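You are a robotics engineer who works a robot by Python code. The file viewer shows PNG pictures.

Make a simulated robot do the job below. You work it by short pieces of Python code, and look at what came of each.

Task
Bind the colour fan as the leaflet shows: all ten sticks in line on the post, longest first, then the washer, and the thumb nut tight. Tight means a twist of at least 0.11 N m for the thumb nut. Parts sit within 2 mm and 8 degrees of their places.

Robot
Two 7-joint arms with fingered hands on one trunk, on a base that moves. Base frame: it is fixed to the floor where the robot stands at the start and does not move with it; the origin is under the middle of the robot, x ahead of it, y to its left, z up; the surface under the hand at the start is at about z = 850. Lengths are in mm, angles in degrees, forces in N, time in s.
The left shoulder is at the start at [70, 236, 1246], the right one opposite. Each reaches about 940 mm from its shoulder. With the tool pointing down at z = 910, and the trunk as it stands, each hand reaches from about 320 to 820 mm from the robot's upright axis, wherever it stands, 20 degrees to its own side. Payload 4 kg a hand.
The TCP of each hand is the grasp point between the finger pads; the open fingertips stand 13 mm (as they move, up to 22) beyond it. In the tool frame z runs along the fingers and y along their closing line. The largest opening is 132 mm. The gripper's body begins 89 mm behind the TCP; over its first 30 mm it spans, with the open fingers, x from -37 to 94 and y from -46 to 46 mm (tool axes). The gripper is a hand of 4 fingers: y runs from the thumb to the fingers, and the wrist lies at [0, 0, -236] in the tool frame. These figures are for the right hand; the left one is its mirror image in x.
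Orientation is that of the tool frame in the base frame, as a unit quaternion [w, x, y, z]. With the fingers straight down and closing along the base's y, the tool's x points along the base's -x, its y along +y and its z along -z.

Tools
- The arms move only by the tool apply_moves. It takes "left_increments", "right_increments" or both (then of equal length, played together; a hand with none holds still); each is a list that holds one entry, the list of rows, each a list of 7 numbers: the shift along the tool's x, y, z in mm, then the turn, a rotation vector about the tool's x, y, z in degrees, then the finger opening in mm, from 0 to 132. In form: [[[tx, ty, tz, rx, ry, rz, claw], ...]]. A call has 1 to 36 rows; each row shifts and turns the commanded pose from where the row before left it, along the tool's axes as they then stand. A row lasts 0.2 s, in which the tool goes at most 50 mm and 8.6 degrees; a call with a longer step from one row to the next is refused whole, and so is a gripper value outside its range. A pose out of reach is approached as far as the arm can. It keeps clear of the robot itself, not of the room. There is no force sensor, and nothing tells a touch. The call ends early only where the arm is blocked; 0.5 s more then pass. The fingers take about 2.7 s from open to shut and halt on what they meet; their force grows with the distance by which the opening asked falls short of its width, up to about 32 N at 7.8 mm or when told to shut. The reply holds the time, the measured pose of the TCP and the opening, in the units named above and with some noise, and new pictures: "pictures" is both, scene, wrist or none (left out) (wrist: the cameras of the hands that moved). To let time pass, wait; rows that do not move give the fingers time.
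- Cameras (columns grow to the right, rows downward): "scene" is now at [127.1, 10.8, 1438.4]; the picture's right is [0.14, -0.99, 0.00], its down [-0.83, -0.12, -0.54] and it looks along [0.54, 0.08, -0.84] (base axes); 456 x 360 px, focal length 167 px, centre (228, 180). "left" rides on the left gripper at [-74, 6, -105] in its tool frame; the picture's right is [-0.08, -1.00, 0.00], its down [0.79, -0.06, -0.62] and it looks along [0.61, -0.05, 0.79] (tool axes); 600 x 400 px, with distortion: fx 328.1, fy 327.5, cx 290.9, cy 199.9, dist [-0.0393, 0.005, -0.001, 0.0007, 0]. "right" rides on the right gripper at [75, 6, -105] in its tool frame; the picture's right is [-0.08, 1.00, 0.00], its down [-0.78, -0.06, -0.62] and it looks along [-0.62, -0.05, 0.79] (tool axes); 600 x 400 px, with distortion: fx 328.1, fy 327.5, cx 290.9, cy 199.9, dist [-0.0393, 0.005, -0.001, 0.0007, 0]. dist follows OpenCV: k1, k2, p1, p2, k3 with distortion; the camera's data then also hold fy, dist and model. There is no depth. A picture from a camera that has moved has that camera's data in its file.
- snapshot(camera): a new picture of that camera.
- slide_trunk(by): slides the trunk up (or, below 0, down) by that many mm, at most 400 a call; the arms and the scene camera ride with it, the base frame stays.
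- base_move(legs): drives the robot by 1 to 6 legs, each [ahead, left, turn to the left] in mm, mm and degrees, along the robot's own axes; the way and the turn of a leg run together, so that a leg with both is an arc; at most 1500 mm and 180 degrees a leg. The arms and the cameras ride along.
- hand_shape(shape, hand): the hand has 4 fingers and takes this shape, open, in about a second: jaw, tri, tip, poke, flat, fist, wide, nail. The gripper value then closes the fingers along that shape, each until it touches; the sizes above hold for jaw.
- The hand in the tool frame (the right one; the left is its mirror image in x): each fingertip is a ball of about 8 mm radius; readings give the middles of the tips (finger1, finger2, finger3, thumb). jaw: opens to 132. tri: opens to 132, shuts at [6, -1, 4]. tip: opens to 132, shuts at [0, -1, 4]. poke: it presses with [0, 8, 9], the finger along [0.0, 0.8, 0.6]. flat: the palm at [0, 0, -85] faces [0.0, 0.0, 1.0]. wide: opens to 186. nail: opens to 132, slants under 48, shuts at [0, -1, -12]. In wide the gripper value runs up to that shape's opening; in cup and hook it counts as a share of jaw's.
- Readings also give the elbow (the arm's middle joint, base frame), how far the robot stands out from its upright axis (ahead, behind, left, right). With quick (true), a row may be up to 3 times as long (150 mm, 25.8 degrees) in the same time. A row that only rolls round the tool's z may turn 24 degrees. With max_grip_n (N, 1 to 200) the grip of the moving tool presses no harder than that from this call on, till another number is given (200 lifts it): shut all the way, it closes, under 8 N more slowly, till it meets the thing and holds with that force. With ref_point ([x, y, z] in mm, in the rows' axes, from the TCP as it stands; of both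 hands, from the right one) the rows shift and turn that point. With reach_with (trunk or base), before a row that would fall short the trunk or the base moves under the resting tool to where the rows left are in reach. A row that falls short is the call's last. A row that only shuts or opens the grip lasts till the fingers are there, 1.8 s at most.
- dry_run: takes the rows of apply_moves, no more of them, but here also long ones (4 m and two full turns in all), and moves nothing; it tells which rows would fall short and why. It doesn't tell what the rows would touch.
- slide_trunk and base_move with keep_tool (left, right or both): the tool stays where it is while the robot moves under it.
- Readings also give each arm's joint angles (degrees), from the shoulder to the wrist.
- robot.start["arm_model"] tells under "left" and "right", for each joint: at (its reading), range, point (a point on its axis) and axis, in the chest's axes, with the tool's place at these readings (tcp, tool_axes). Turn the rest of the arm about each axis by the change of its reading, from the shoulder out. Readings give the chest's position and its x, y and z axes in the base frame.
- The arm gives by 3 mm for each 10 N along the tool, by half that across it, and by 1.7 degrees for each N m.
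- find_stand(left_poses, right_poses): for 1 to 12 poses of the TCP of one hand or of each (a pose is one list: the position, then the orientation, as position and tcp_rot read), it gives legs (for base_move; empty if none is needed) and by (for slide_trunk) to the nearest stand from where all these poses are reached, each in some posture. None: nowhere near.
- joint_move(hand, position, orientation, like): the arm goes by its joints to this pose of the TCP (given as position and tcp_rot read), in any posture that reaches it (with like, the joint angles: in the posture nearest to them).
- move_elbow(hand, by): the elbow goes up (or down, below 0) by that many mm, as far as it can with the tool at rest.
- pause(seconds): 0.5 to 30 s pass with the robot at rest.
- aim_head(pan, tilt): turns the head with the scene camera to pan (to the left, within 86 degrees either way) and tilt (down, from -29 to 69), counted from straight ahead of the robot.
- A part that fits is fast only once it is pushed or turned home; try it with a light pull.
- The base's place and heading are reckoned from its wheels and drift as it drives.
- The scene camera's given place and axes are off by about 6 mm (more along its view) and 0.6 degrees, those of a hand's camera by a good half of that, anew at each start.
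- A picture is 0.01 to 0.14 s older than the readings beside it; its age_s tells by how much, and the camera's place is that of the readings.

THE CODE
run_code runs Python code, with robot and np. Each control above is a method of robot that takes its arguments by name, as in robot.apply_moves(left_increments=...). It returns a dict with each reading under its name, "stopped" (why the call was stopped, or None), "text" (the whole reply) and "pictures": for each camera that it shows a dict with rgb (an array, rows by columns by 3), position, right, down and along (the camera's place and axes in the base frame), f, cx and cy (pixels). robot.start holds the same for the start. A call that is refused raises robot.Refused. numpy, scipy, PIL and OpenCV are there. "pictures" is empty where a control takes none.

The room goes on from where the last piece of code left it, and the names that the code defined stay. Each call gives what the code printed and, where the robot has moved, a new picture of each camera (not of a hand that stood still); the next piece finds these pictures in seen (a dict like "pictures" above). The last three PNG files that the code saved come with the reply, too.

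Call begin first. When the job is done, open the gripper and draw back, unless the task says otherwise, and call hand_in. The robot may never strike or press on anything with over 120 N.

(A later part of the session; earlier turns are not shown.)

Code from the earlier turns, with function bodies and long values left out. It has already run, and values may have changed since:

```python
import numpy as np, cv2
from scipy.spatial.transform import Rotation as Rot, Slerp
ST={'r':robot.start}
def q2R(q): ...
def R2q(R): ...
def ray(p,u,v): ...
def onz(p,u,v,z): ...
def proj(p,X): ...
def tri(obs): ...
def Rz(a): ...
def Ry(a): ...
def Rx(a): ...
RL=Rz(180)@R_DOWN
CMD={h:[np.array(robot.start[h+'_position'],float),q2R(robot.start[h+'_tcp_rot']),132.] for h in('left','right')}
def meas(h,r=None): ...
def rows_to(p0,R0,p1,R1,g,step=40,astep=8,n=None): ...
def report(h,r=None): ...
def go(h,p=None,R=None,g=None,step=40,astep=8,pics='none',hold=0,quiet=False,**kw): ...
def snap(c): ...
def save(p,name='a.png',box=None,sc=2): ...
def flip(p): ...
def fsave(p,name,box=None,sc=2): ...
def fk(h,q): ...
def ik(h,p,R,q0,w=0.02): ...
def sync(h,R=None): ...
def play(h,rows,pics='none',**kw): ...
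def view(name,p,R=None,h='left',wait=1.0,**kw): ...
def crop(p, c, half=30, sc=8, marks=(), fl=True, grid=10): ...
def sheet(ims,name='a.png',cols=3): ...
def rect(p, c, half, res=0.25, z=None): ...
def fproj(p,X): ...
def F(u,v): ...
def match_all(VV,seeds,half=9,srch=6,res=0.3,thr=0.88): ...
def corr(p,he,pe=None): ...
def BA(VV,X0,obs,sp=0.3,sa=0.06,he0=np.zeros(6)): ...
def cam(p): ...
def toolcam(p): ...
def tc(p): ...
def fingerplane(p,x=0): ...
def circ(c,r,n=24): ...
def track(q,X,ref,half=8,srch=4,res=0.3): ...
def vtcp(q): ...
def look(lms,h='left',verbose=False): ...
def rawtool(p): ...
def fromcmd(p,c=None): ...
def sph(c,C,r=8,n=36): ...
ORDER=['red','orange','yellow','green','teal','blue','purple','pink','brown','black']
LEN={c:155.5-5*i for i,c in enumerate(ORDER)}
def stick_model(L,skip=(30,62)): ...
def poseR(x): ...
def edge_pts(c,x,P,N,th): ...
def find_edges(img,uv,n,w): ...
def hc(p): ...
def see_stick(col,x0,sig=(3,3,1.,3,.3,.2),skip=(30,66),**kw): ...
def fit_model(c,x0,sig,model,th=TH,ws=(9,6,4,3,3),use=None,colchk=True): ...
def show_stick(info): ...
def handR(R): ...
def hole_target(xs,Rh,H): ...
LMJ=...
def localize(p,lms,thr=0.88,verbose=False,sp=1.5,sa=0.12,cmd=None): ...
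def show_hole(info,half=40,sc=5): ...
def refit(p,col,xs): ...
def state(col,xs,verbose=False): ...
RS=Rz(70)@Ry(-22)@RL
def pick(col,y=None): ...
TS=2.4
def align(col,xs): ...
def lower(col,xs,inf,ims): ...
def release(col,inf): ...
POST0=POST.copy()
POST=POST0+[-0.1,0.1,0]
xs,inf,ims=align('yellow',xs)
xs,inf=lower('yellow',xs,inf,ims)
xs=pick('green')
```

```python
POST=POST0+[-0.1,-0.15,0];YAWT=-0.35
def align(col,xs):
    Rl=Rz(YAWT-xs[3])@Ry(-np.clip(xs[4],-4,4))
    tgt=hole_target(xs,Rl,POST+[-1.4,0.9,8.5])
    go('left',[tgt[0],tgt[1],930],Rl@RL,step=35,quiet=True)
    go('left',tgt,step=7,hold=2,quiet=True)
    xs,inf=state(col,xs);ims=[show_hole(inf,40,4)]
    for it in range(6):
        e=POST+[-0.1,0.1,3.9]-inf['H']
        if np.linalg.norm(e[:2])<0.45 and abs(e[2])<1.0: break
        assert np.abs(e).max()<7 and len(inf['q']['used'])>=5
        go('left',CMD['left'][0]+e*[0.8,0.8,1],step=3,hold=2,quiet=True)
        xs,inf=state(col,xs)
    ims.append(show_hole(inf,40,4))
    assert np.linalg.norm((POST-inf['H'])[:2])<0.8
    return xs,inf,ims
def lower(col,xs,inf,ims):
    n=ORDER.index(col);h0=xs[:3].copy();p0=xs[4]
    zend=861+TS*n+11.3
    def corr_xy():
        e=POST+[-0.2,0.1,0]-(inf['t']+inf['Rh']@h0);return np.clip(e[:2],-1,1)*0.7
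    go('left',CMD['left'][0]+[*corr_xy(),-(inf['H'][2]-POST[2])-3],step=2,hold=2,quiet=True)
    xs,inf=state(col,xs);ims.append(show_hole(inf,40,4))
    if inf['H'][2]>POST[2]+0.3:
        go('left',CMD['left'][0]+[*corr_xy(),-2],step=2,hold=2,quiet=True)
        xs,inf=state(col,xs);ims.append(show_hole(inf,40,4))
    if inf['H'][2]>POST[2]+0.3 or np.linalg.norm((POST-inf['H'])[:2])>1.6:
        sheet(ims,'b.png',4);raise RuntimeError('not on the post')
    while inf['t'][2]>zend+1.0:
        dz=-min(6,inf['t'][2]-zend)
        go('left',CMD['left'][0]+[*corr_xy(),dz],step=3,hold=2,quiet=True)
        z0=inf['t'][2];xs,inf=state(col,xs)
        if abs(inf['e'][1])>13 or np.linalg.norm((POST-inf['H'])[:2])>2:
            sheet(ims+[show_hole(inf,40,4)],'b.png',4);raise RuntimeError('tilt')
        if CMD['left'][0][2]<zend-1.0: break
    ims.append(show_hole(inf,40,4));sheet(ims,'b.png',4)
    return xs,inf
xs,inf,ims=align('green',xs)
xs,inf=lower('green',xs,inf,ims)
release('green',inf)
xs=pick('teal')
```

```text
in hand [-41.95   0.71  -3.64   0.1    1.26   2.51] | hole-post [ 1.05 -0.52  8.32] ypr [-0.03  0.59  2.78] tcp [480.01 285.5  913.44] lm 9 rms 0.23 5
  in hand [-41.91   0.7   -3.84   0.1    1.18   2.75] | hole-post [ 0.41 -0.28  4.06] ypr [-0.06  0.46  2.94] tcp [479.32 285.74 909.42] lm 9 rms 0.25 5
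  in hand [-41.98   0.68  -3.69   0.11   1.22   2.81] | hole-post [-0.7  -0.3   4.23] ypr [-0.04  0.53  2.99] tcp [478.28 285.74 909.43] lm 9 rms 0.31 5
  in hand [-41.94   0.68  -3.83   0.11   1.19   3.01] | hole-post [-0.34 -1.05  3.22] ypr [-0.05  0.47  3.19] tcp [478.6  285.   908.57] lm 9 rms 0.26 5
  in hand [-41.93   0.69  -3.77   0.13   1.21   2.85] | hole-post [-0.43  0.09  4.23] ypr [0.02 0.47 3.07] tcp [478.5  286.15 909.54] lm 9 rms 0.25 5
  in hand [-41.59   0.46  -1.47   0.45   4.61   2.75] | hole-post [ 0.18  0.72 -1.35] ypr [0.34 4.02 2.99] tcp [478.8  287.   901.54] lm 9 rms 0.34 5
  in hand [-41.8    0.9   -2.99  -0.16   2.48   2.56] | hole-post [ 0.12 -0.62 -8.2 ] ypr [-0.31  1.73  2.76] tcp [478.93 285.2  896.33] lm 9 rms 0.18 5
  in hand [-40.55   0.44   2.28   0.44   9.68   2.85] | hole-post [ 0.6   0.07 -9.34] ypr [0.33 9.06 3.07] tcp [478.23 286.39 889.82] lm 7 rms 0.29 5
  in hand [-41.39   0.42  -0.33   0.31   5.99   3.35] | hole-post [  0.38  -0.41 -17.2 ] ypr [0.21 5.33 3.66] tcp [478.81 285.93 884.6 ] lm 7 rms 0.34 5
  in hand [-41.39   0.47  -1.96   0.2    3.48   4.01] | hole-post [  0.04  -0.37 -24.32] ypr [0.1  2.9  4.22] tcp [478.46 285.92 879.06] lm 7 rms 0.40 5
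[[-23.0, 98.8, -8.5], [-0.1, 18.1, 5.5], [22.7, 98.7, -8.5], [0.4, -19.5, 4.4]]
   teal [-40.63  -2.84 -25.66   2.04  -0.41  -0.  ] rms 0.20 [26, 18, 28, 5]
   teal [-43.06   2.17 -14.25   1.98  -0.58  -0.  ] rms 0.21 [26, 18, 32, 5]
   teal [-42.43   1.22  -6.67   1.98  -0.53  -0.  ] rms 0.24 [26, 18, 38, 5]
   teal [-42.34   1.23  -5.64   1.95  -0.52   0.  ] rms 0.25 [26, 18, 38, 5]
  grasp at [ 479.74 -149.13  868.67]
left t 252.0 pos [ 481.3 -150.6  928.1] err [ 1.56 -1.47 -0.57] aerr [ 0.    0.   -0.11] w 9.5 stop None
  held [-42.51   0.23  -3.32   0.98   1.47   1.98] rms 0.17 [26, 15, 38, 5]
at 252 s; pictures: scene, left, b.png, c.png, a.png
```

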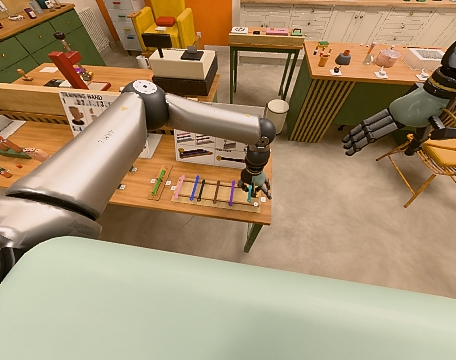

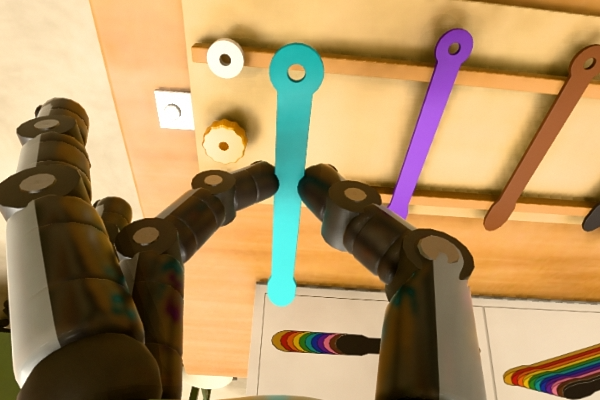

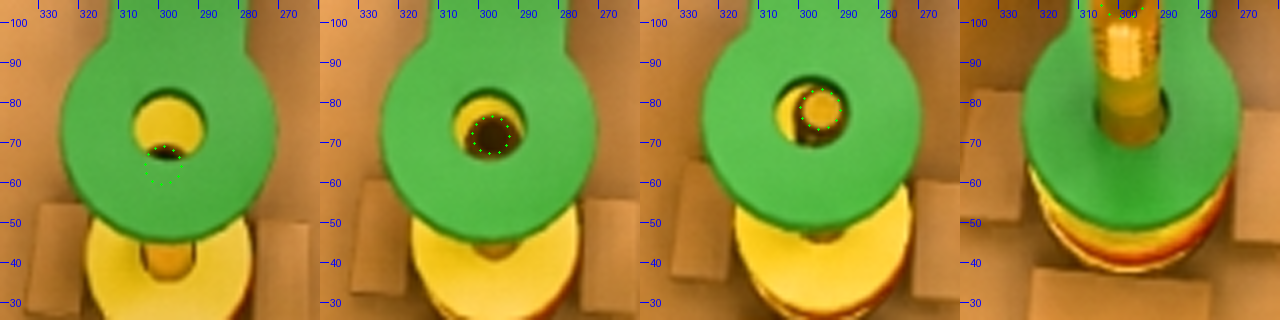

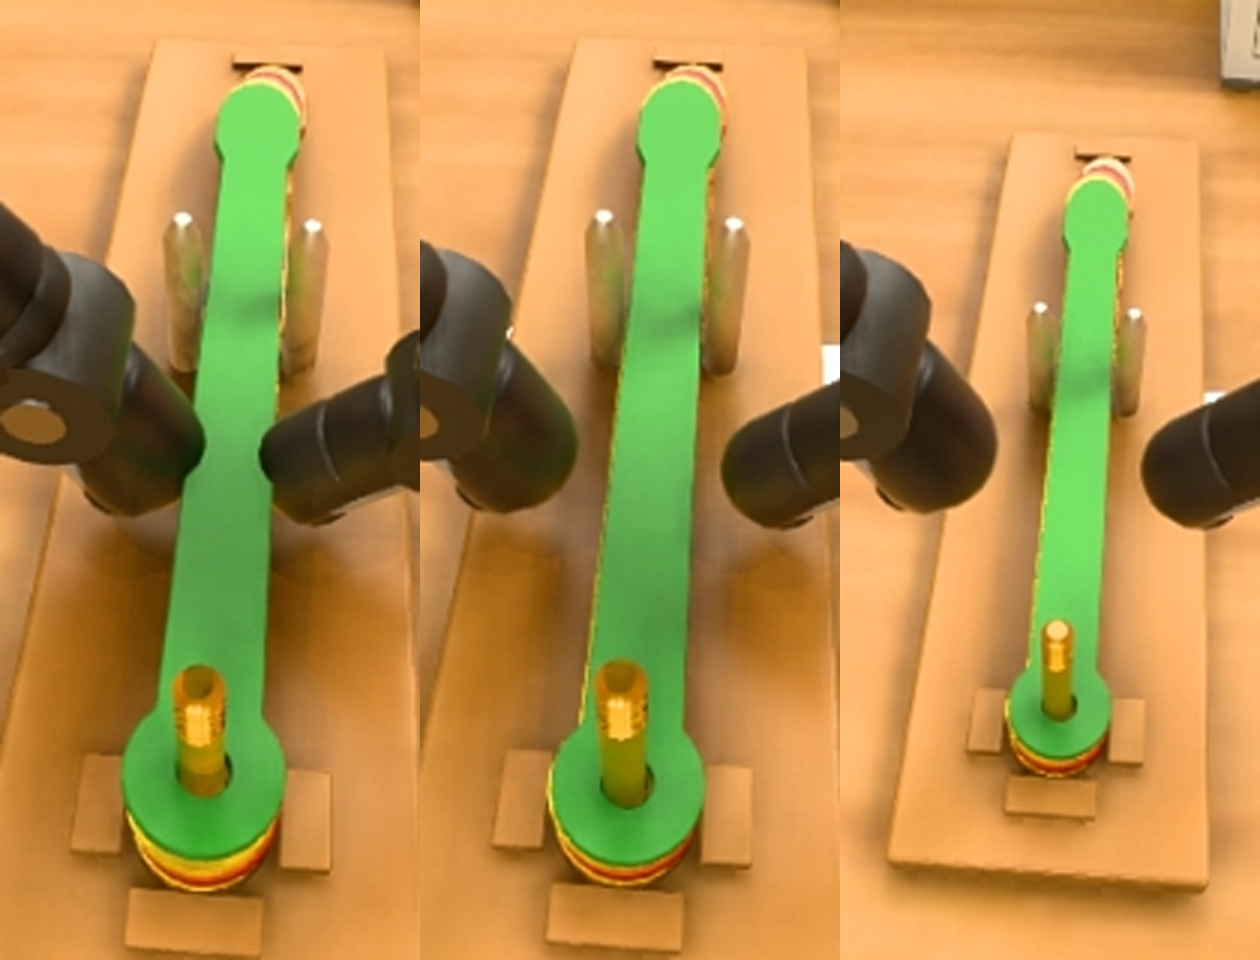

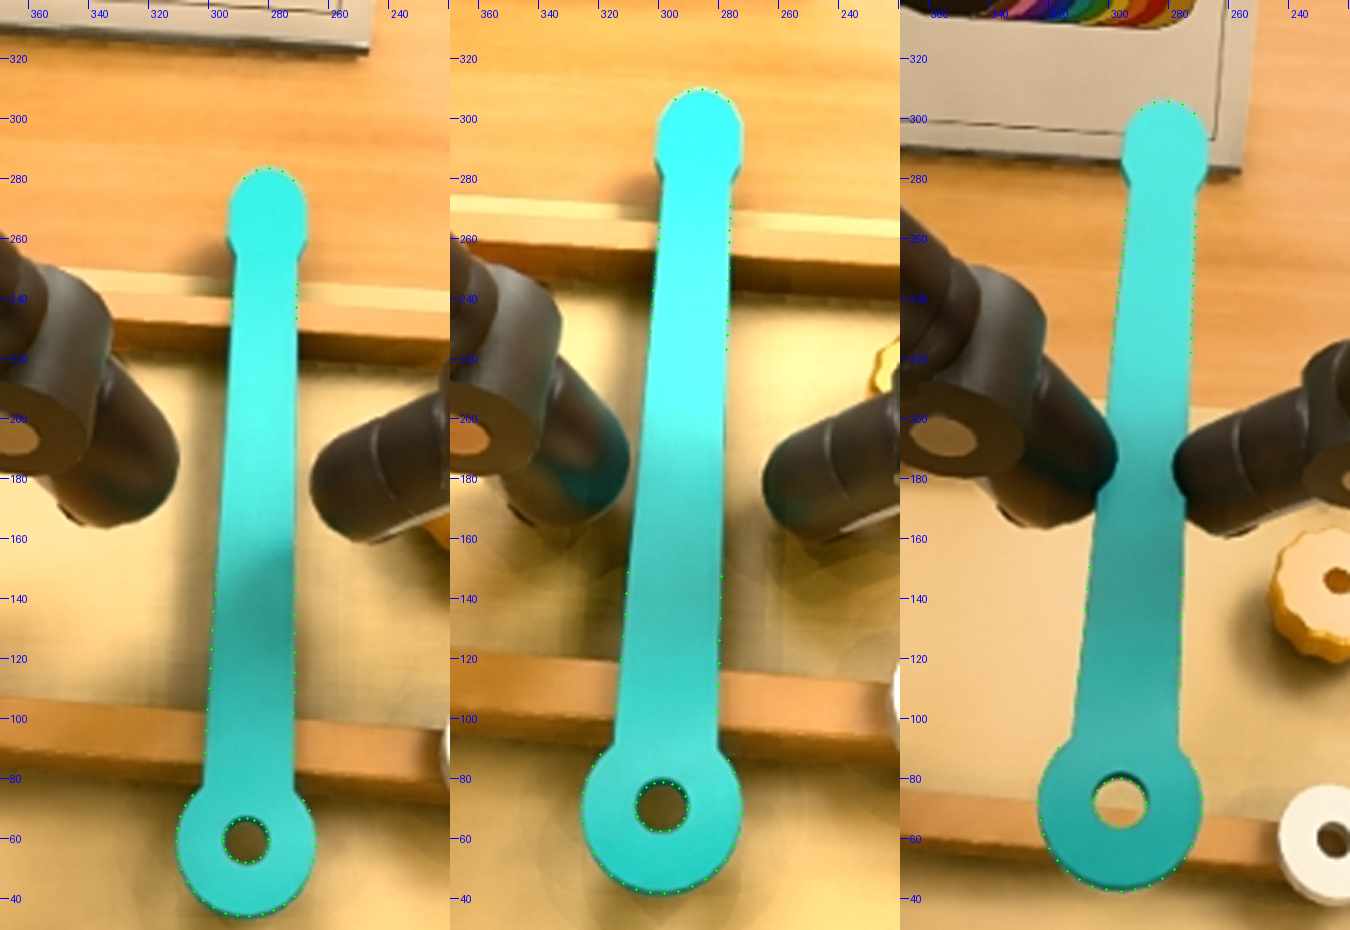

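```python
YAWT=-0.6;POST=POST0+[-0.1,-0.05,0]
xs,inf,ims=align('teal',xs)
xs,inf=lower('teal',xs,inf,ims)
release('teal',inf)
xs=pick('blue')
```

```text
in hand [-42.03   0.35  -2.71   0.82   2.2    2.5 ] | hole-post [0.26 0.38 7.81] ypr [-0.86  0.88  2.22] tcp [479.24 285.77 912.48] lm 9 rms 0.32 5
  in hand [-42.03   0.34  -2.58   0.85   2.26   2.7 ] | hole-post [ 0.38 -0.43  4.17] ypr [-0.88  0.93  2.46] tcp [479.36 284.93 908.73] lm 9 rms 0.29 5
  in hand [-42.03   0.34  -2.59   0.84   2.26   2.85] | hole-post [-0.02 -0.11  4.38] ypr [-0.89  0.92  2.58] tcp [478.96 285.25 908.96] lm 9 rms 0.29 5
  in hand [-41.6    0.24   0.01   0.98   5.72   2.62] | hole-post [-0.17  0.01 -0.49] ypr [-0.78  4.4   2.32] tcp [478.45 285.46 901.46] lm 9 rms 0.29 5
  in hand [-40.29  -0.48   5.07   1.96  12.16   2.93] | hole-post [ 0.91 -1.3  -1.42] ypr [ 0.18 10.86  2.61] tcp [478.35 284.89 895.42] lm 9 rms 0.24 5
  in hand [-40.5   -0.14   3.59   1.48   9.66   3.56] | hole-post [ 0.74 -0.71 -8.62] ypr [-0.28  8.32  3.26] tcp [478.35 285.16 889.75] lm 8 rms 0.27 5
  in hand [-40.03   0.07 -15.1    2.19  -0.41   4.71] | hole-post [  1.08  -0.85 -32.05] ypr [ 0.45 -1.74  4.35] tcp [477.77 284.91 884.98] lm 10 rms 0.86 2
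  in hand [-40.68   0.31 -14.89   0.54 -18.42   4.43] | hole-post [  1.11  -0.73 -32.77] ypr [ -1.05 -19.68   4.07] tcp [478.47 284.79 884.02] lm 9 rms 0.58 0
Traceback (most recent call last):
  File "code39", line 4, in <module>
    xs,inf=lower('teal',xs,inf,ims)
           ~~~~~^^^^^^^^^^^^^^^^^^^
  File "code38", line 35, in lower
    sheet(ims+[show_hole(inf,40,4)],'b.png',4);raise RuntimeError('tilt')
                                               ^^^^^^^^^^^^^^^^^^^^^^^^^^
RuntimeError: tilt
at 265 s; pictures: scene, left, b.png
```

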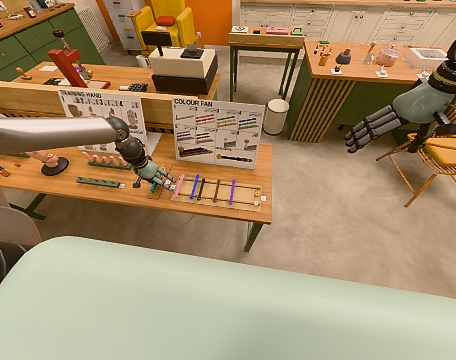

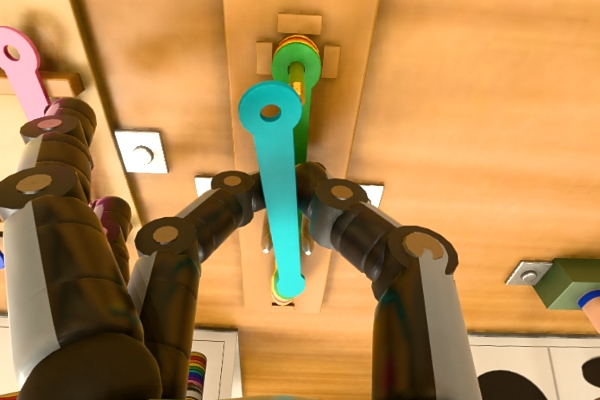

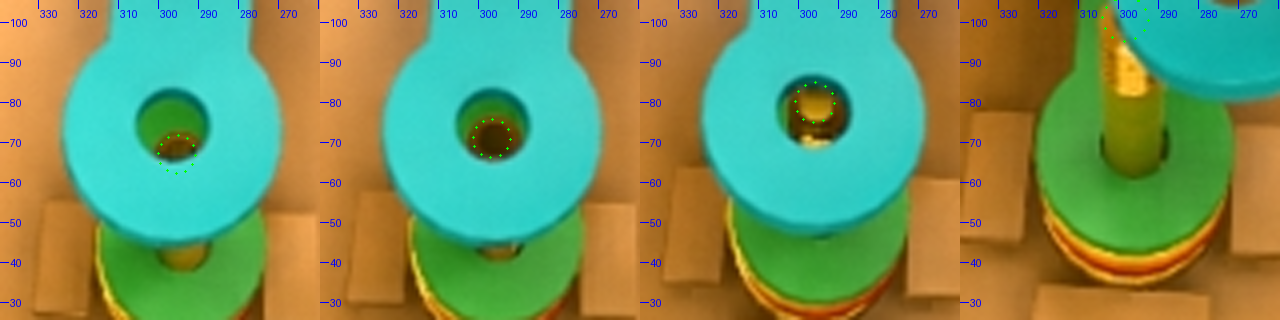

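```python
report('left');print(ST['r']['left_fingertips'],CMD['left'])
p=snap('left');qq=localize(p,LMJ,verbose=True,cmd=CMD['left'][:2])
fsave(p,'a.png',(170,60,430,400),4)
best=[]
for z in(5,12,20):
    H=onz(hc(p),269.5,112.5,z)
    for zt in(-5,-12):
        T=onz(hc(p),291,297,zt);d=T-H
        x0=[*H,np.degrees(np.arctan2(d[1],d[0])),-np.degrees(np.arctan2(d[2],np.hypot(*d[:2]))),0]
        x,info=fit_model(hc(p),x0,(5,5,8,5,6,15),stick_model(LEN['teal'],None),ws=(6,4,3,3));print(x,info['rms'],info['n']);best.append((info['rms'],x,info))
_,xt,info=min(best,key=lambda b:b[0]);info['p']=p
t,R=vtcp(qq);Rh=handR(R);print('tcp',t,'hole',t+Rh@xt[:3],'tip',t+Rh@(xt[:3]+poseR(xt)@[LEN['teal'],0,0]))
sheet([show_stick(info)],'b.png',1)
```

```text
left t 264.9 pos [478.6 284.3 883.7] err [-0.17 -3.48  2.42] aerr [-0.2   0.21 -0.14] w 0.0 stop None
[[-22.7, 81.1, 1.3], [0.1, 3.7, 4.2], [23.2, 79.0, 2.8], [0.3, -8.3, 3.5]] [array([478.77, 287.78, 881.28]), array([[ 1.  , -0.03,  0.03],
       [-0.03, -1.  , -0.  ],
       [ 0.03, -0.  , -1.  ]]), 0.0]
  lm [3, 4, 5, 6, 7, 8, 9, 10, 11] pe [ 0.21 -1.29  1.58 -0.04  0.03 -0.02] res [0.2 0.8 1.7 0.1 0.2 0.1 0.1 0.3 0.4]
[-37.5   -6.73  19.4    7.2   14.04  -9.82] 0.1623938789337747 [26, 12, 62, 5]
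[-37.45  -6.74  19.28   7.23  13.8   -9.61] 0.169547274479241 [26, 12, 62, 3]
[-37.27  -6.76  18.84   7.35  12.65  -9.62] 0.31434097217556356 [26, 12, 62, 3]
[-37.5   -6.73  19.4    7.2   14.04  -9.8 ] 0.15949130034686546 [26, 12, 62, 5]
[-37.5   -6.73  19.41   7.2   14.02  -9.89] 0.18535728168174442 [26, 12, 62, 5]
[-37.5   -6.73  19.41   7.2   14.05  -9.81] 0.15944884889765498 [26, 12, 62, 5]
tcp [478.47 284.79 884.01] hole [440.37 279.3  902.62] tip [571.91 291.67 872.53]
at 265 s; pictures: a.png, b.png
```

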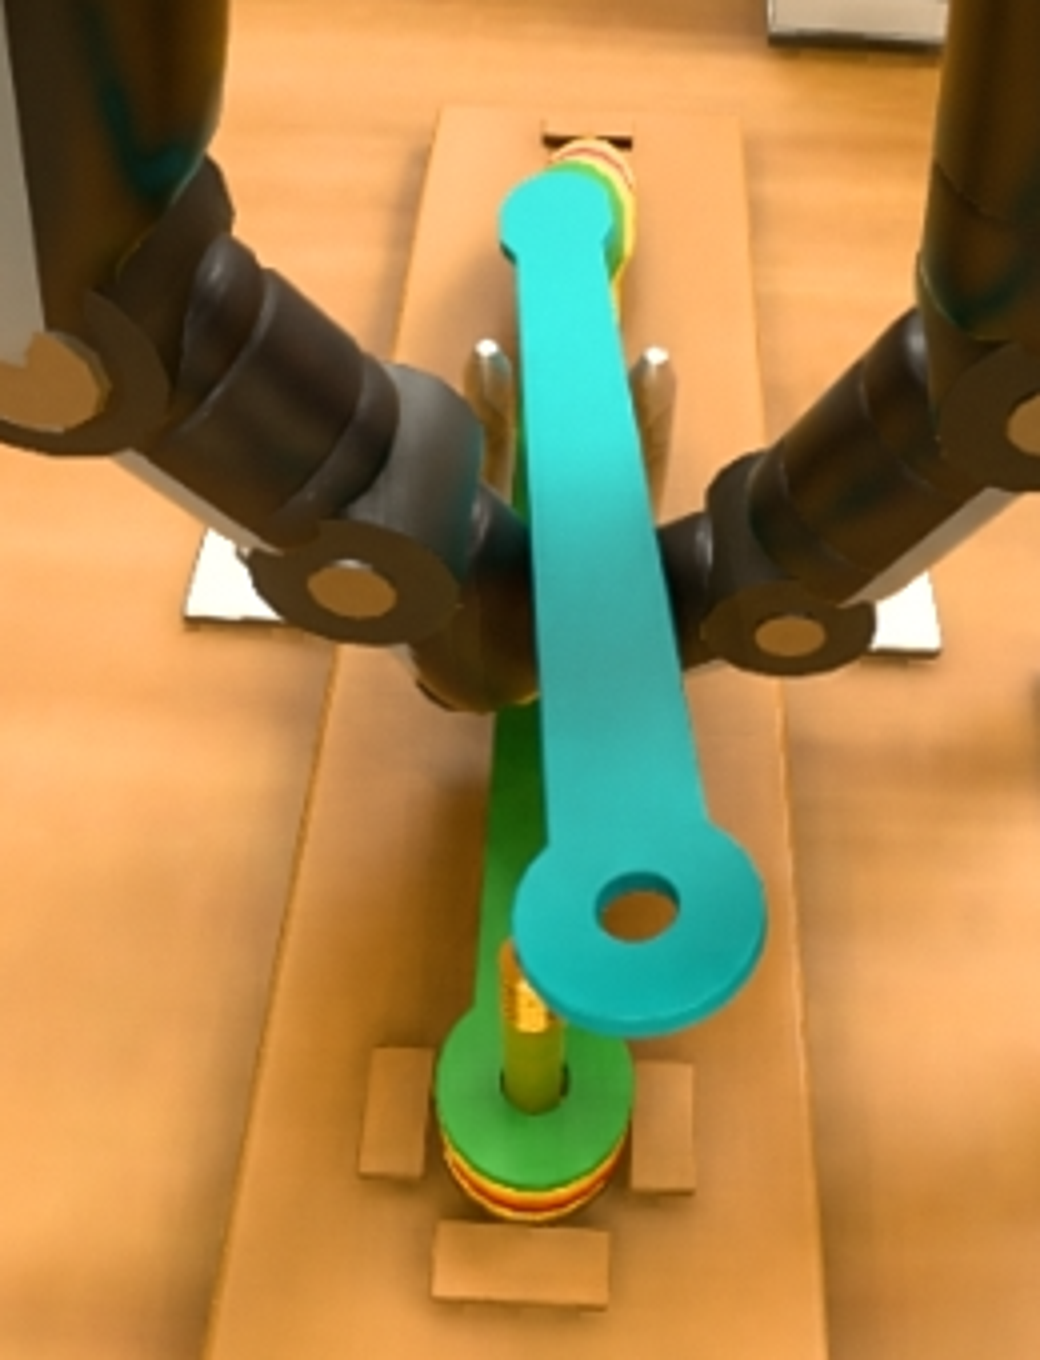

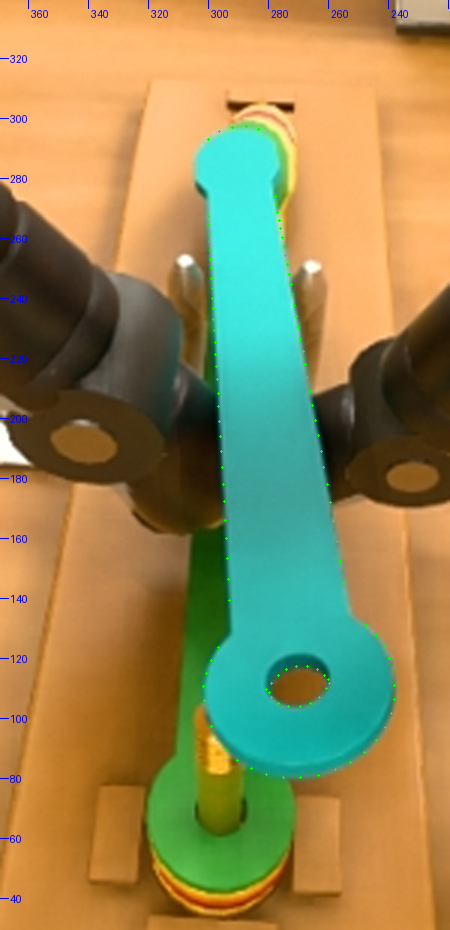

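```python
def cstate(xt,col='teal'):
    p=snap('left');qq=localize(p,LMJ,cmd=CMD['left'][:2]);best=[]
    for dp,dy in((0,0),(2.5,0),(-2.5,0),(0,-2),(0,2),(2.5,-2),(-2.5,-2)):
        x0=xt.copy();Rr=Rz(dy)@Ry(dp);x0[4]+=dp;x0[3]+=dy;piv=xt[:3]+poseR(xt)@[38,0,0];x0[:3]=piv+Rr@(xt[:3]-piv)
        x,info=fit_model(hc(p),x0,(5,5,5,5,6,10),stick_model(LEN[col],None),ws=(9,6,4,3));best.append((info['rms']+0.03*(5-info['n'][3]),x,info))
        if best[-1][0]<0.25: break
    _,x,info=min(best,key=lambda b:b[0]);t,R=vtcp(qq);Rh=handR(R)
    H=t+Rh@x[:3];Rw=Rh@poseR(x);T=H+Rw@[LEN[col],0,0];Pn=H+Rw@[(513-H[0])/Rw[0,0],0,0]
    print('hand',x,'rms %.2f'%info['rms'],'\n  tcp',t,'hole-post',H-POST0,'at pins',Pn,'tip',T,'ypr',Rot.from_matrix(Rw).as_euler('ZYX',degrees=True))
    info.update(p=p,q=qq,H=H,t=t,Rw=Rw);return x,info
def showc(info): return crop(info['p'],(292,170),(60,145),3,[info['uv'],(fproj(info['q'],circ(POST0,1.6,12)),(255,0,0))],grid=0)
ims=[]
go('left',CMD['left'][0]+[0,-1,3],step=0.75,hold=2,quiet=True);xt,ci=cstate(xt);ims.append(showc(ci))
go('left',CMD['left'][0]+[0,0,2],step=0.75,hold=2,quiet=True);xt,ci=cstate(xt);ims.append(showc(ci))
sheet(ims,'a.png',2)
```

```text
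hand [-37.41  -6.61  19.44   6.97  14.27 -10.08] rms 0.17 
  tcp [478.67 285.25 884.54] hole-post [ 3.54 -7.11  2.25] at pins [513.   286.37 886.29] tip [572.11 291.67 872.43] ypr [  5.12  13.15 -10.53]
hand [-37.07  -6.93  20.14   7.32  15.31  -8.62] rms 0.17 
  tcp [478.6  284.79 885.79] hole-post [ 3.74 -7.9   4.11] at pins [513.   286.01 886.99] tip [571.74 291.63 872.23] ypr [ 5.47 14.05 -9.09]
at 268 s; pictures: scene, a.png
```

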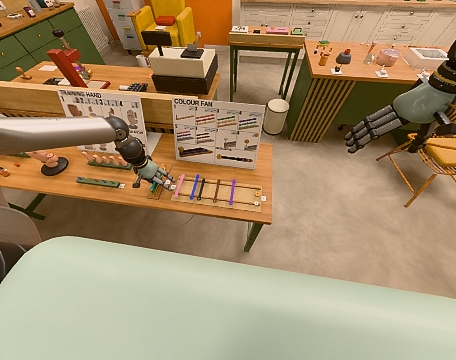

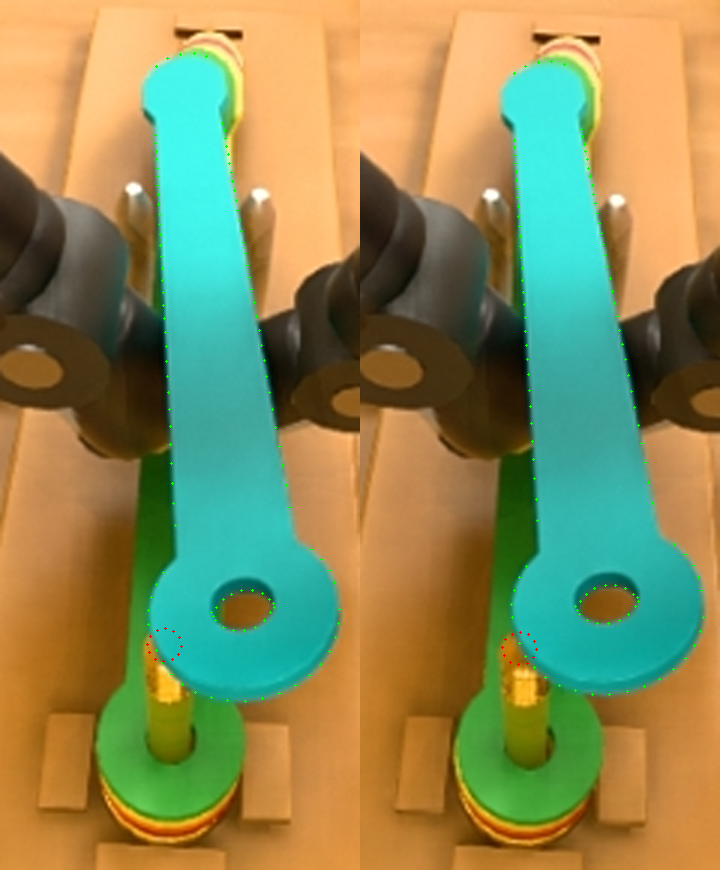

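```python
ims=[]
for d in([-1,2,0.7],[-1.3,2,0]):
    go('left',CMD['left'][0]+d,step=0.6,hold=2,quiet=True);xt,ci=cstate(xt);ims.append(showc(ci))
sheet(ims,'a.png',2)
```

```text
hand [-36.95  -6.01  20.66   6.09  16.04  -8.67] rms 0.19 
  tcp [478.54 286.52 886.99] hole-post [ 3.85 -5.27  5.9 ] at pins [513.   287.11 887.72] tip [571.6  291.48 872.12] ypr [ 4.27 14.88 -9.07]
hand [-36.91  -3.79  19.34   3.09  14.98 -11.48] rms 0.23 
  tcp [477.28 288.36 886.22] hole-post [ 2.7  -1.26  3.75] at pins [513.   287.43 886.9 ] tip [571.46 288.78 872.64] ypr [  1.32  13.71 -11.76]
at 270 s; pictures: scene, left, a.png
```

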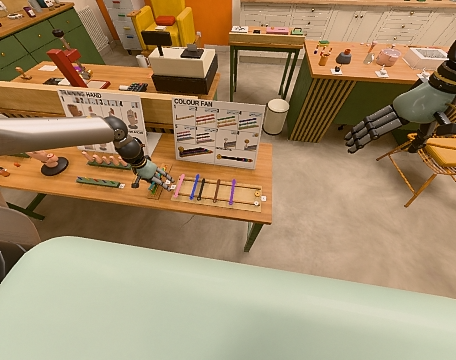

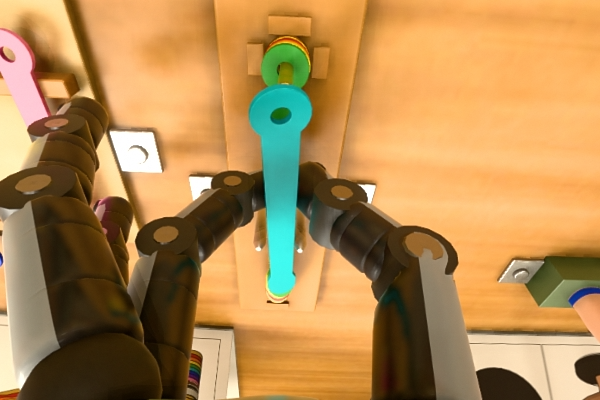

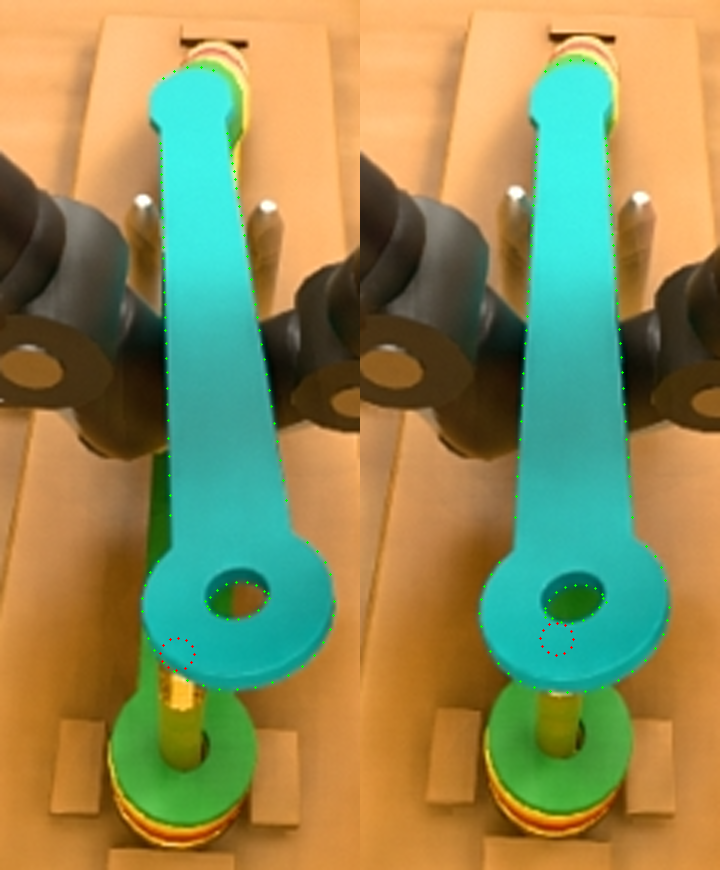

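```python
ims=[]
for it in range(4):
    e=POST0-(ci['H']-1.6*ci['Rw'][:,2]);print('e',e)
    if np.linalg.norm(e[:2])<0.45: break
    d=np.array([np.clip(e[0]*0.85,-1.6,1.6),np.clip(e[1]*0.55,-1,1),np.clip((e[2]+2.6)*0.6,-.5,.5)])
    go('left',CMD['left'][0]+d,step=0.6,hold=2,quiet=True);xt,ci=cstate(xt);ims.append(showc(ci))
print(POST0-(ci['H']-1.6*ci['Rw'][:,2]))
sheet(ims,'a.png',len(ims))
```

```text
e [-2.34  1.59 -2.23]
hand [-36.57  -1.66  19.24   0.24  15.72 -14.6 ] rms 0.26 
  tcp [474.53 290.11 887.38] hole-post [0.36 2.63 4.8 ] at pins [513.   287.62 886.35] tip [568.68 286.14 872.01] ypr [ -1.52  14.44 -14.88]
e [ 0.04 -2.23 -3.3 ]
hand [-36.56  -2.37  19.36   1.21  15.81 -14.56] rms 0.25 
  tcp [474.99 288.53 887.45] hole-post [0.81 0.35 5.01] at pins [513.   286.59 886.54] tip [569.11 286.01 871.98] ypr [ -0.59  14.54 -14.86]
e [-0.41  0.05 -3.51]
[-0.41  0.05 -3.51]
at 272 s; pictures: scene, a.png
```

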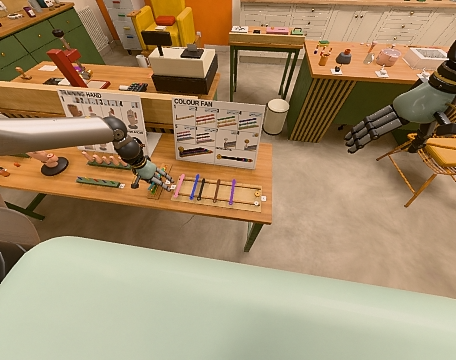

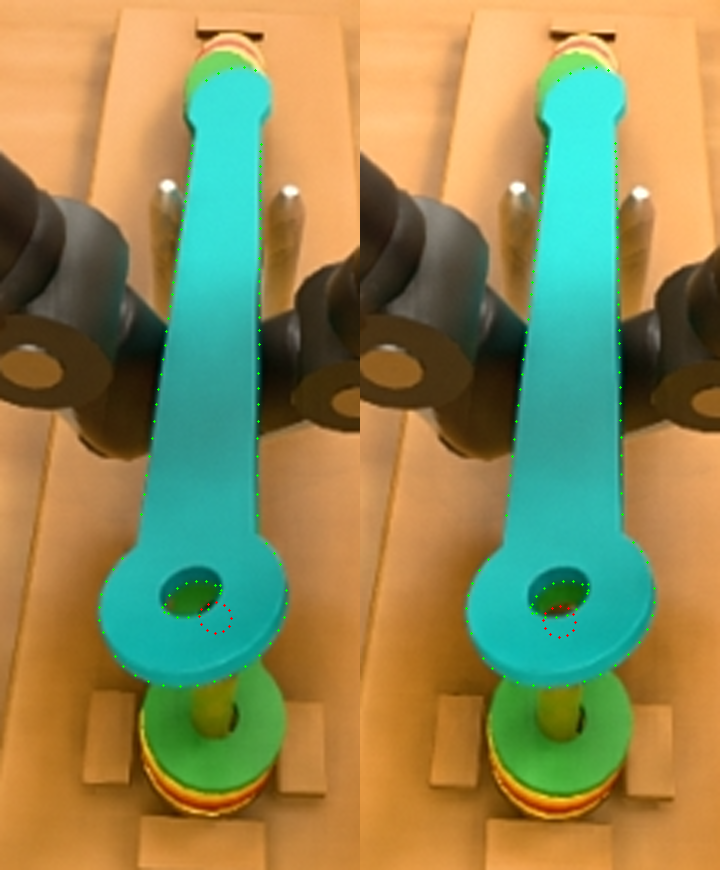

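```python
ims=[]
for d in([-0.1,0,-1.6],[0,0,-1.5]):
    go('left',CMD['left'][0]+d,step=0.5,hold=2,quiet=True);xt,ci=cstate(xt);ims.append(crop(ci['p'],(290,105),40,6,[(fproj(ci['q'],circ(POST0,1.6,12)),(255,0,0))]))
    print('e',POST0-(ci['H']-1.6*ci['Rw'][:,2]))
sheet(ims,'a.png',len(ims))
```

```text
hand [-36.92  -2.13  18.14   0.9   14.2  -14.68] rms 0.27 
  tcp [474.91 289.06 885.05] hole-post [0.4  1.14 1.4 ] at pins [513.   286.96 885.03] tip [569.59 286.08 872.01] ypr [ -0.89  12.96 -15.03]
e [-0.05 -0.73  0.11]
hand [-36.97  -2.1   17.78   1.01  13.79 -15.39] rms 0.30 
  tcp [475.04 288.31 884.72] hole-post [0.51 0.42 0.7 ] at pins [513.   286.39 884.94] tip [569.91 285.62 872.27] ypr [ -0.78  12.55 -15.71]
e [-0.17  0.01  0.8 ]
at 275 s; pictures: scene, a.png
```

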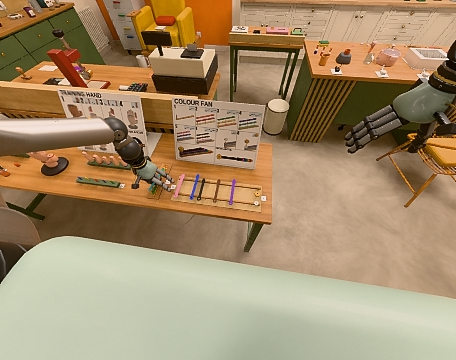

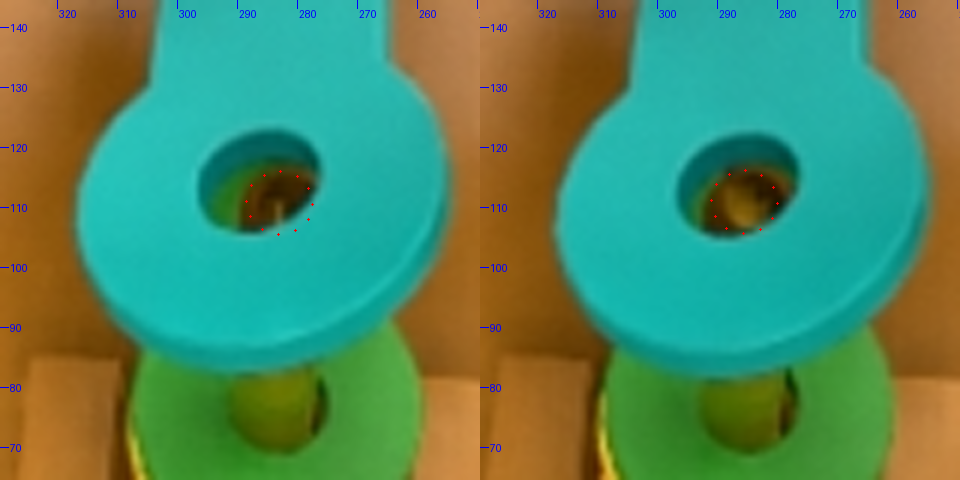

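```python
ims=[]
go('left',CMD['left'][0]+[0,0,0.6],step=0.5,quiet=True)
for g,dy in((4,0),(8,-0.6),(12,-0.8),(16,-0.6),(22,0)):
    go('left',CMD['left'][0]+[0,dy,0],g=g,hold=2,quiet=True);p=snap('left');ims.append(crop(p,(292,170),(55,150),2,grid=0));print(g,ST['r']['left_gripper_width'],ST['r']['left_fingertips'])
sheet(ims,'a.png',len(ims))
```

```text
4 3.5 [[-23.9, 103.1, -12.2], [0.0, 8.9, 4.6], [23.3, 100.9, -11.1], [-0.1, -11.0, 4.5]]
8 8.8 [[-23.9, 103.1, -12.2], [0.9, 12.8, 4.7], [23.3, 100.9, -11.1], [-0.2, -13.8, 3.3]]
12 12.3 [[-23.9, 103.1, -12.2], [-0.1, 14.1, 4.8], [23.3, 100.9, -11.1], [0.3, -15.2, 4.7]]
16 15.5 [[-23.9, 103.1, -12.2], [-1.1, 15.3, 5.4], [23.3, 100.9, -11.1], [0.4, -17.9, 3.8]]
22 21.9 [[-23.9, 103.1, -12.2], [0.7, 19.4, 5.5], [23.3, 100.9, -11.1], [-0.6, -21.6, 3.9]]
at 281 s; pictures: scene, left, a.png
```

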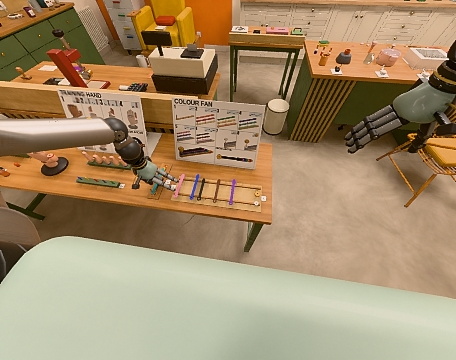

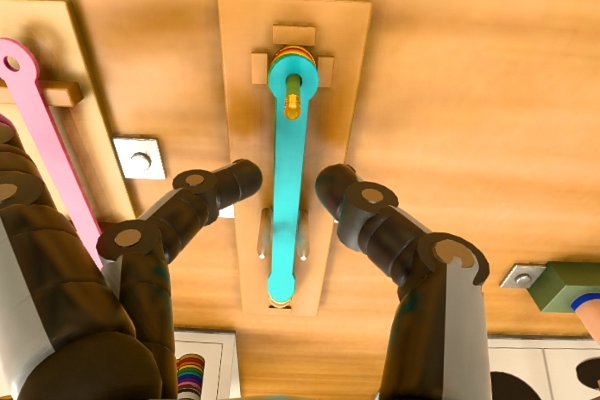

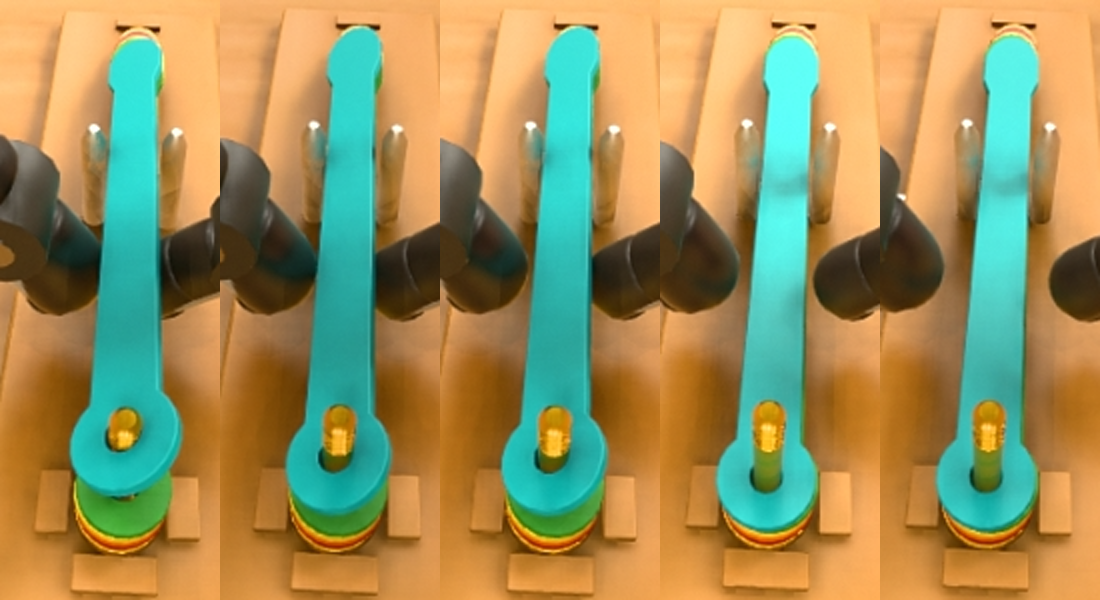

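```python
def sideview(name='a.png',z=900):
    go('left',CMD['left'][0]*[1,1,0]+[0,0,935],step=12,quiet=True)
    go('left',[455,235,935],RL,g=110,quiet=True)
    go('left',[450,245,z],RS,hold=2,quiet=True)
    ps=snap('left');qs=cam(ps)
    sheet([crop(qs,fproj(qs,[490,287,875])[0],(150,70),4)],name,1)
    go('left',[455,235,935],RL,g=18,quiet=True);return qs
qs=sideview()
sheet([crop(qs,fproj(qs,[437,287,878])[0],(45,50),9)],'b.png',1)
```

```text
at 288 s; pictures: scene, left, a.png, b.png
```

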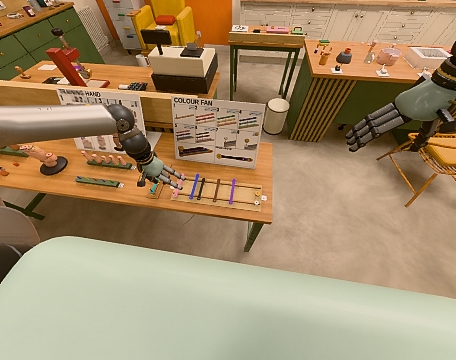

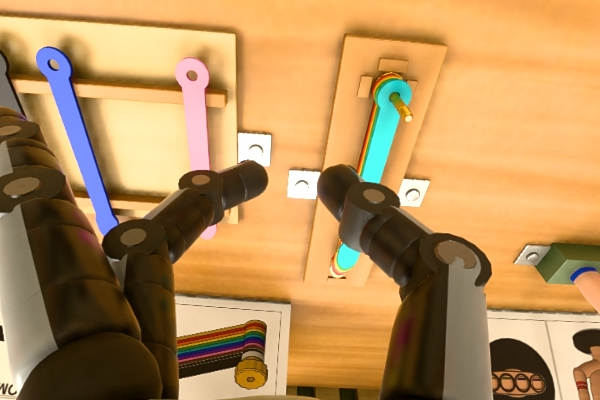

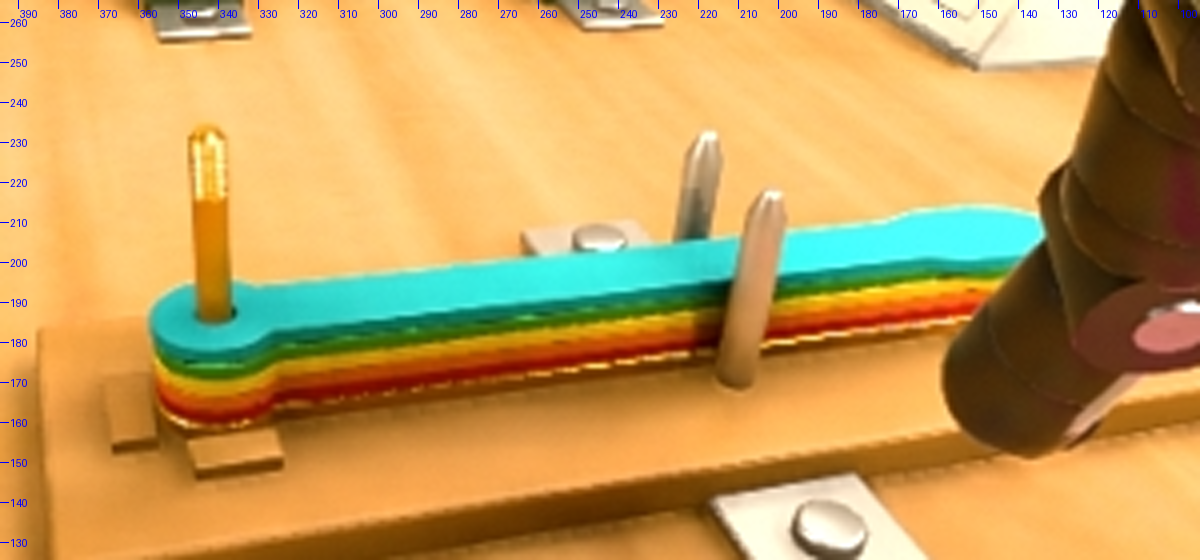

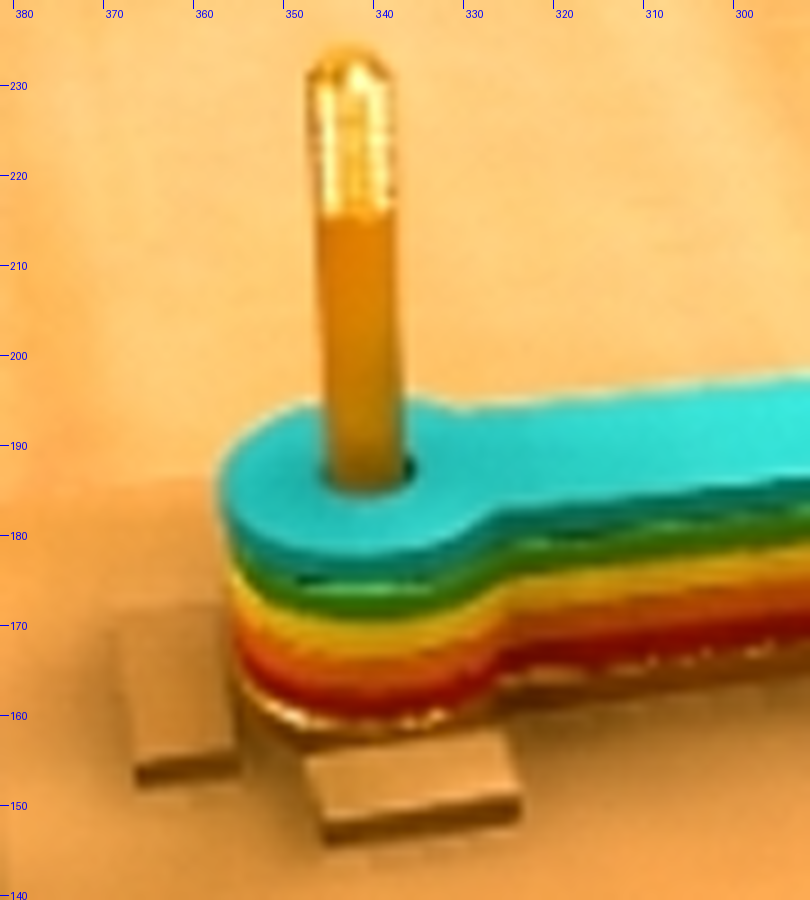

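```python
TS=2.5;TH=2.5;YAWT=-0.35
def lower(col,xs,inf,ims):
    n=ORDER.index(col);h0=xs[:3].copy();top=861+TS*n
    zend=top+11.3
    def corr_xy():
        e=POST+[-0.2,0.1,0]-(inf['t']+inf['Rh']@h0);return np.clip(e[:2],-1,1)*0.7
    def tailgap(): return inf['H'][2]-(LEN[col]-3)*np.sin(np.radians(inf['e'][1]))-TS-top
    go('left',CMD['left'][0]+[*corr_xy(),-(inf['H'][2]-POST[2])-2],step=2,hold=2,quiet=True)
    xs,inf=state(col,xs);ims.append(show_hole(inf,40,4))
    for k in range(2):
        if inf['H'][2]>POST[2]+0.3 and tailgap()>4:
            go('left',CMD['left'][0]+[*corr_xy(),-1.5],step=2,hold=2,quiet=True)
            xs,inf=state(col,xs);ims.append(show_hole(inf,40,4))
    if inf['H'][2]>POST[2]+0.3 or np.linalg.norm((POST-inf['H'])[:2])>1.6:
        sheet(ims,'b.png',4);raise RuntimeError('not on the post')
    wig=0
    while inf['t'][2]>zend+1.0 and CMD['left'][0][2]>zend-1:
        tg=tailgap()
        if tg<2.5:
            if wig>=2 or inf['e'][1]<4: break
            wig+=1;dz=0     # a sideways correction only, to free the hole
        else: dz=-min(4,inf['t'][2]-zend,tg/3+0.4)
        go('left',CMD['left'][0]+[*corr_xy(),dz],step=2,hold=2,quiet=True)
        xs,inf=state(col,xs)
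        if abs(inf['e'][1])>14 or np.linalg.norm((POST-inf['H'])[:2])>2 or inf['rms']>0.7:
            sheet(ims+[show_hole(inf,40,4)],'b.png',4);raise RuntimeError('tilt')
    print('  tail gap',tailgap(),'head gap',inf['H'][2]-TS-top)
    ims.append(show_hole(inf,40,4));sheet(ims,'b.png',4)
    return xs,inf
def release(col,inf):
    go('left',g=20,hold=2,quiet=True)
    pa_=snap('left')
    go('left',CMD['left'][0]*[1,1,0]+[0,0,925],step=12,quiet=True)
    go('left',[450,287,935],RL,hold=1,quiet=True)
    p=snap('left')
    sheet([crop(q_,(295,175),(70,160),3,grid=0) for q_ in(inf['p'],pa_,p)],'c.png',3)
xs=pick('blue')
xs,inf,ims=align('blue',xs)
xs,inf=lower('blue',xs,inf,ims)
```

```text
blue [-41.97   2.66 -25.     0.17  -0.49   0.  ] rms 0.18 [26, 18, 26, 5]
   blue [-41.82   0.78 -14.89   0.16  -0.6    0.01] rms 0.20 [26, 18, 30, 5]
   blue [-41.35   0.19  -5.1    0.16  -0.62   0.  ] rms 0.24 [26, 18, 36, 5]
   blue [-41.74   1.7   -5.42   0.16  -0.7   -0.  ] rms 0.22 [26, 18, 36, 5]
  grasp at [479.14 106.04 869.61]
left t 297.0 pos [482.1 106.7 928.9] err [ 2.96  0.66 -0.71] aerr [-0.11  0.23 -0.11] w 10.5 stop None
  held [-41.35   1.08  -3.96   0.21   0.47   1.42] rms 0.13 [26, 16, 36, 5]
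  in hand [-41.32   1.02  -3.07   0.23   1.02   1.91] | hole-post [-1.25 -1.15  8.34] ypr [-0.27  0.58  1.85] tcp [477.08 284.42 912.72] lm 9 rms 0.31 5
  in hand [-41.38   0.99  -2.47   0.18   1.28   2.82] | hole-post [-0.24  0.94  4.41] ypr [-0.31  0.88  2.75] tcp [478.16 286.55 908.17] lm 9 rms 0.40 5
  in hand [-41.28   0.99  -2.76   0.21   1.19   2.96] | hole-post [ 0.13 -0.01  4.22] ypr [-0.26  0.83  2.94] tcp [478.43 285.61 908.24] lm 9 rms 0.43 5
  in hand [-41.19   0.81  -0.81   0.46   3.89   2.77] | hole-post [-0.17 -0.53 -0.2 ] ypr [-0.04  3.61  2.71] tcp [478.06 285.25 901.82] lm 9 rms 0.35 5
  in hand [-40.78   0.68   1.83   0.65   7.25   2.29] | hole-post [ 0.27 -0.34 -0.6 ] ypr [0.17 6.91 2.24] tcp [478.11 285.59 898.81] lm 9 rms 0.32 5
  in hand [-40.13   1.08   4.79   0.16  11.15   2.03] | hole-post [ 1.07 -0.36 -1.23] ypr [-0.34 10.76  1.97] tcp [478.27 285.16 895.25] lm 9 rms 0.32 5
  in hand [-40.12   1.16   4.77   0.07  11.11   2.02] | hole-post [ 1.07 -0.48 -1.07] ypr [-0.42 10.76  1.96] tcp [478.26 284.98 895.4 ] lm 9 rms 0.32 5
  in hand [-39.95   0.53   4.25   0.78  10.42   1.72] | hole-post [ 0.47 -0.15 -1.55] ypr [0.26 9.99 1.58] tcp [477.5  285.92 895.51] lm 8 rms 0.29 5
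  tail gap 1.330659953763302 head gap 23.452756975018133
at 307 s; pictures: scene, left, a.png, b.png
```

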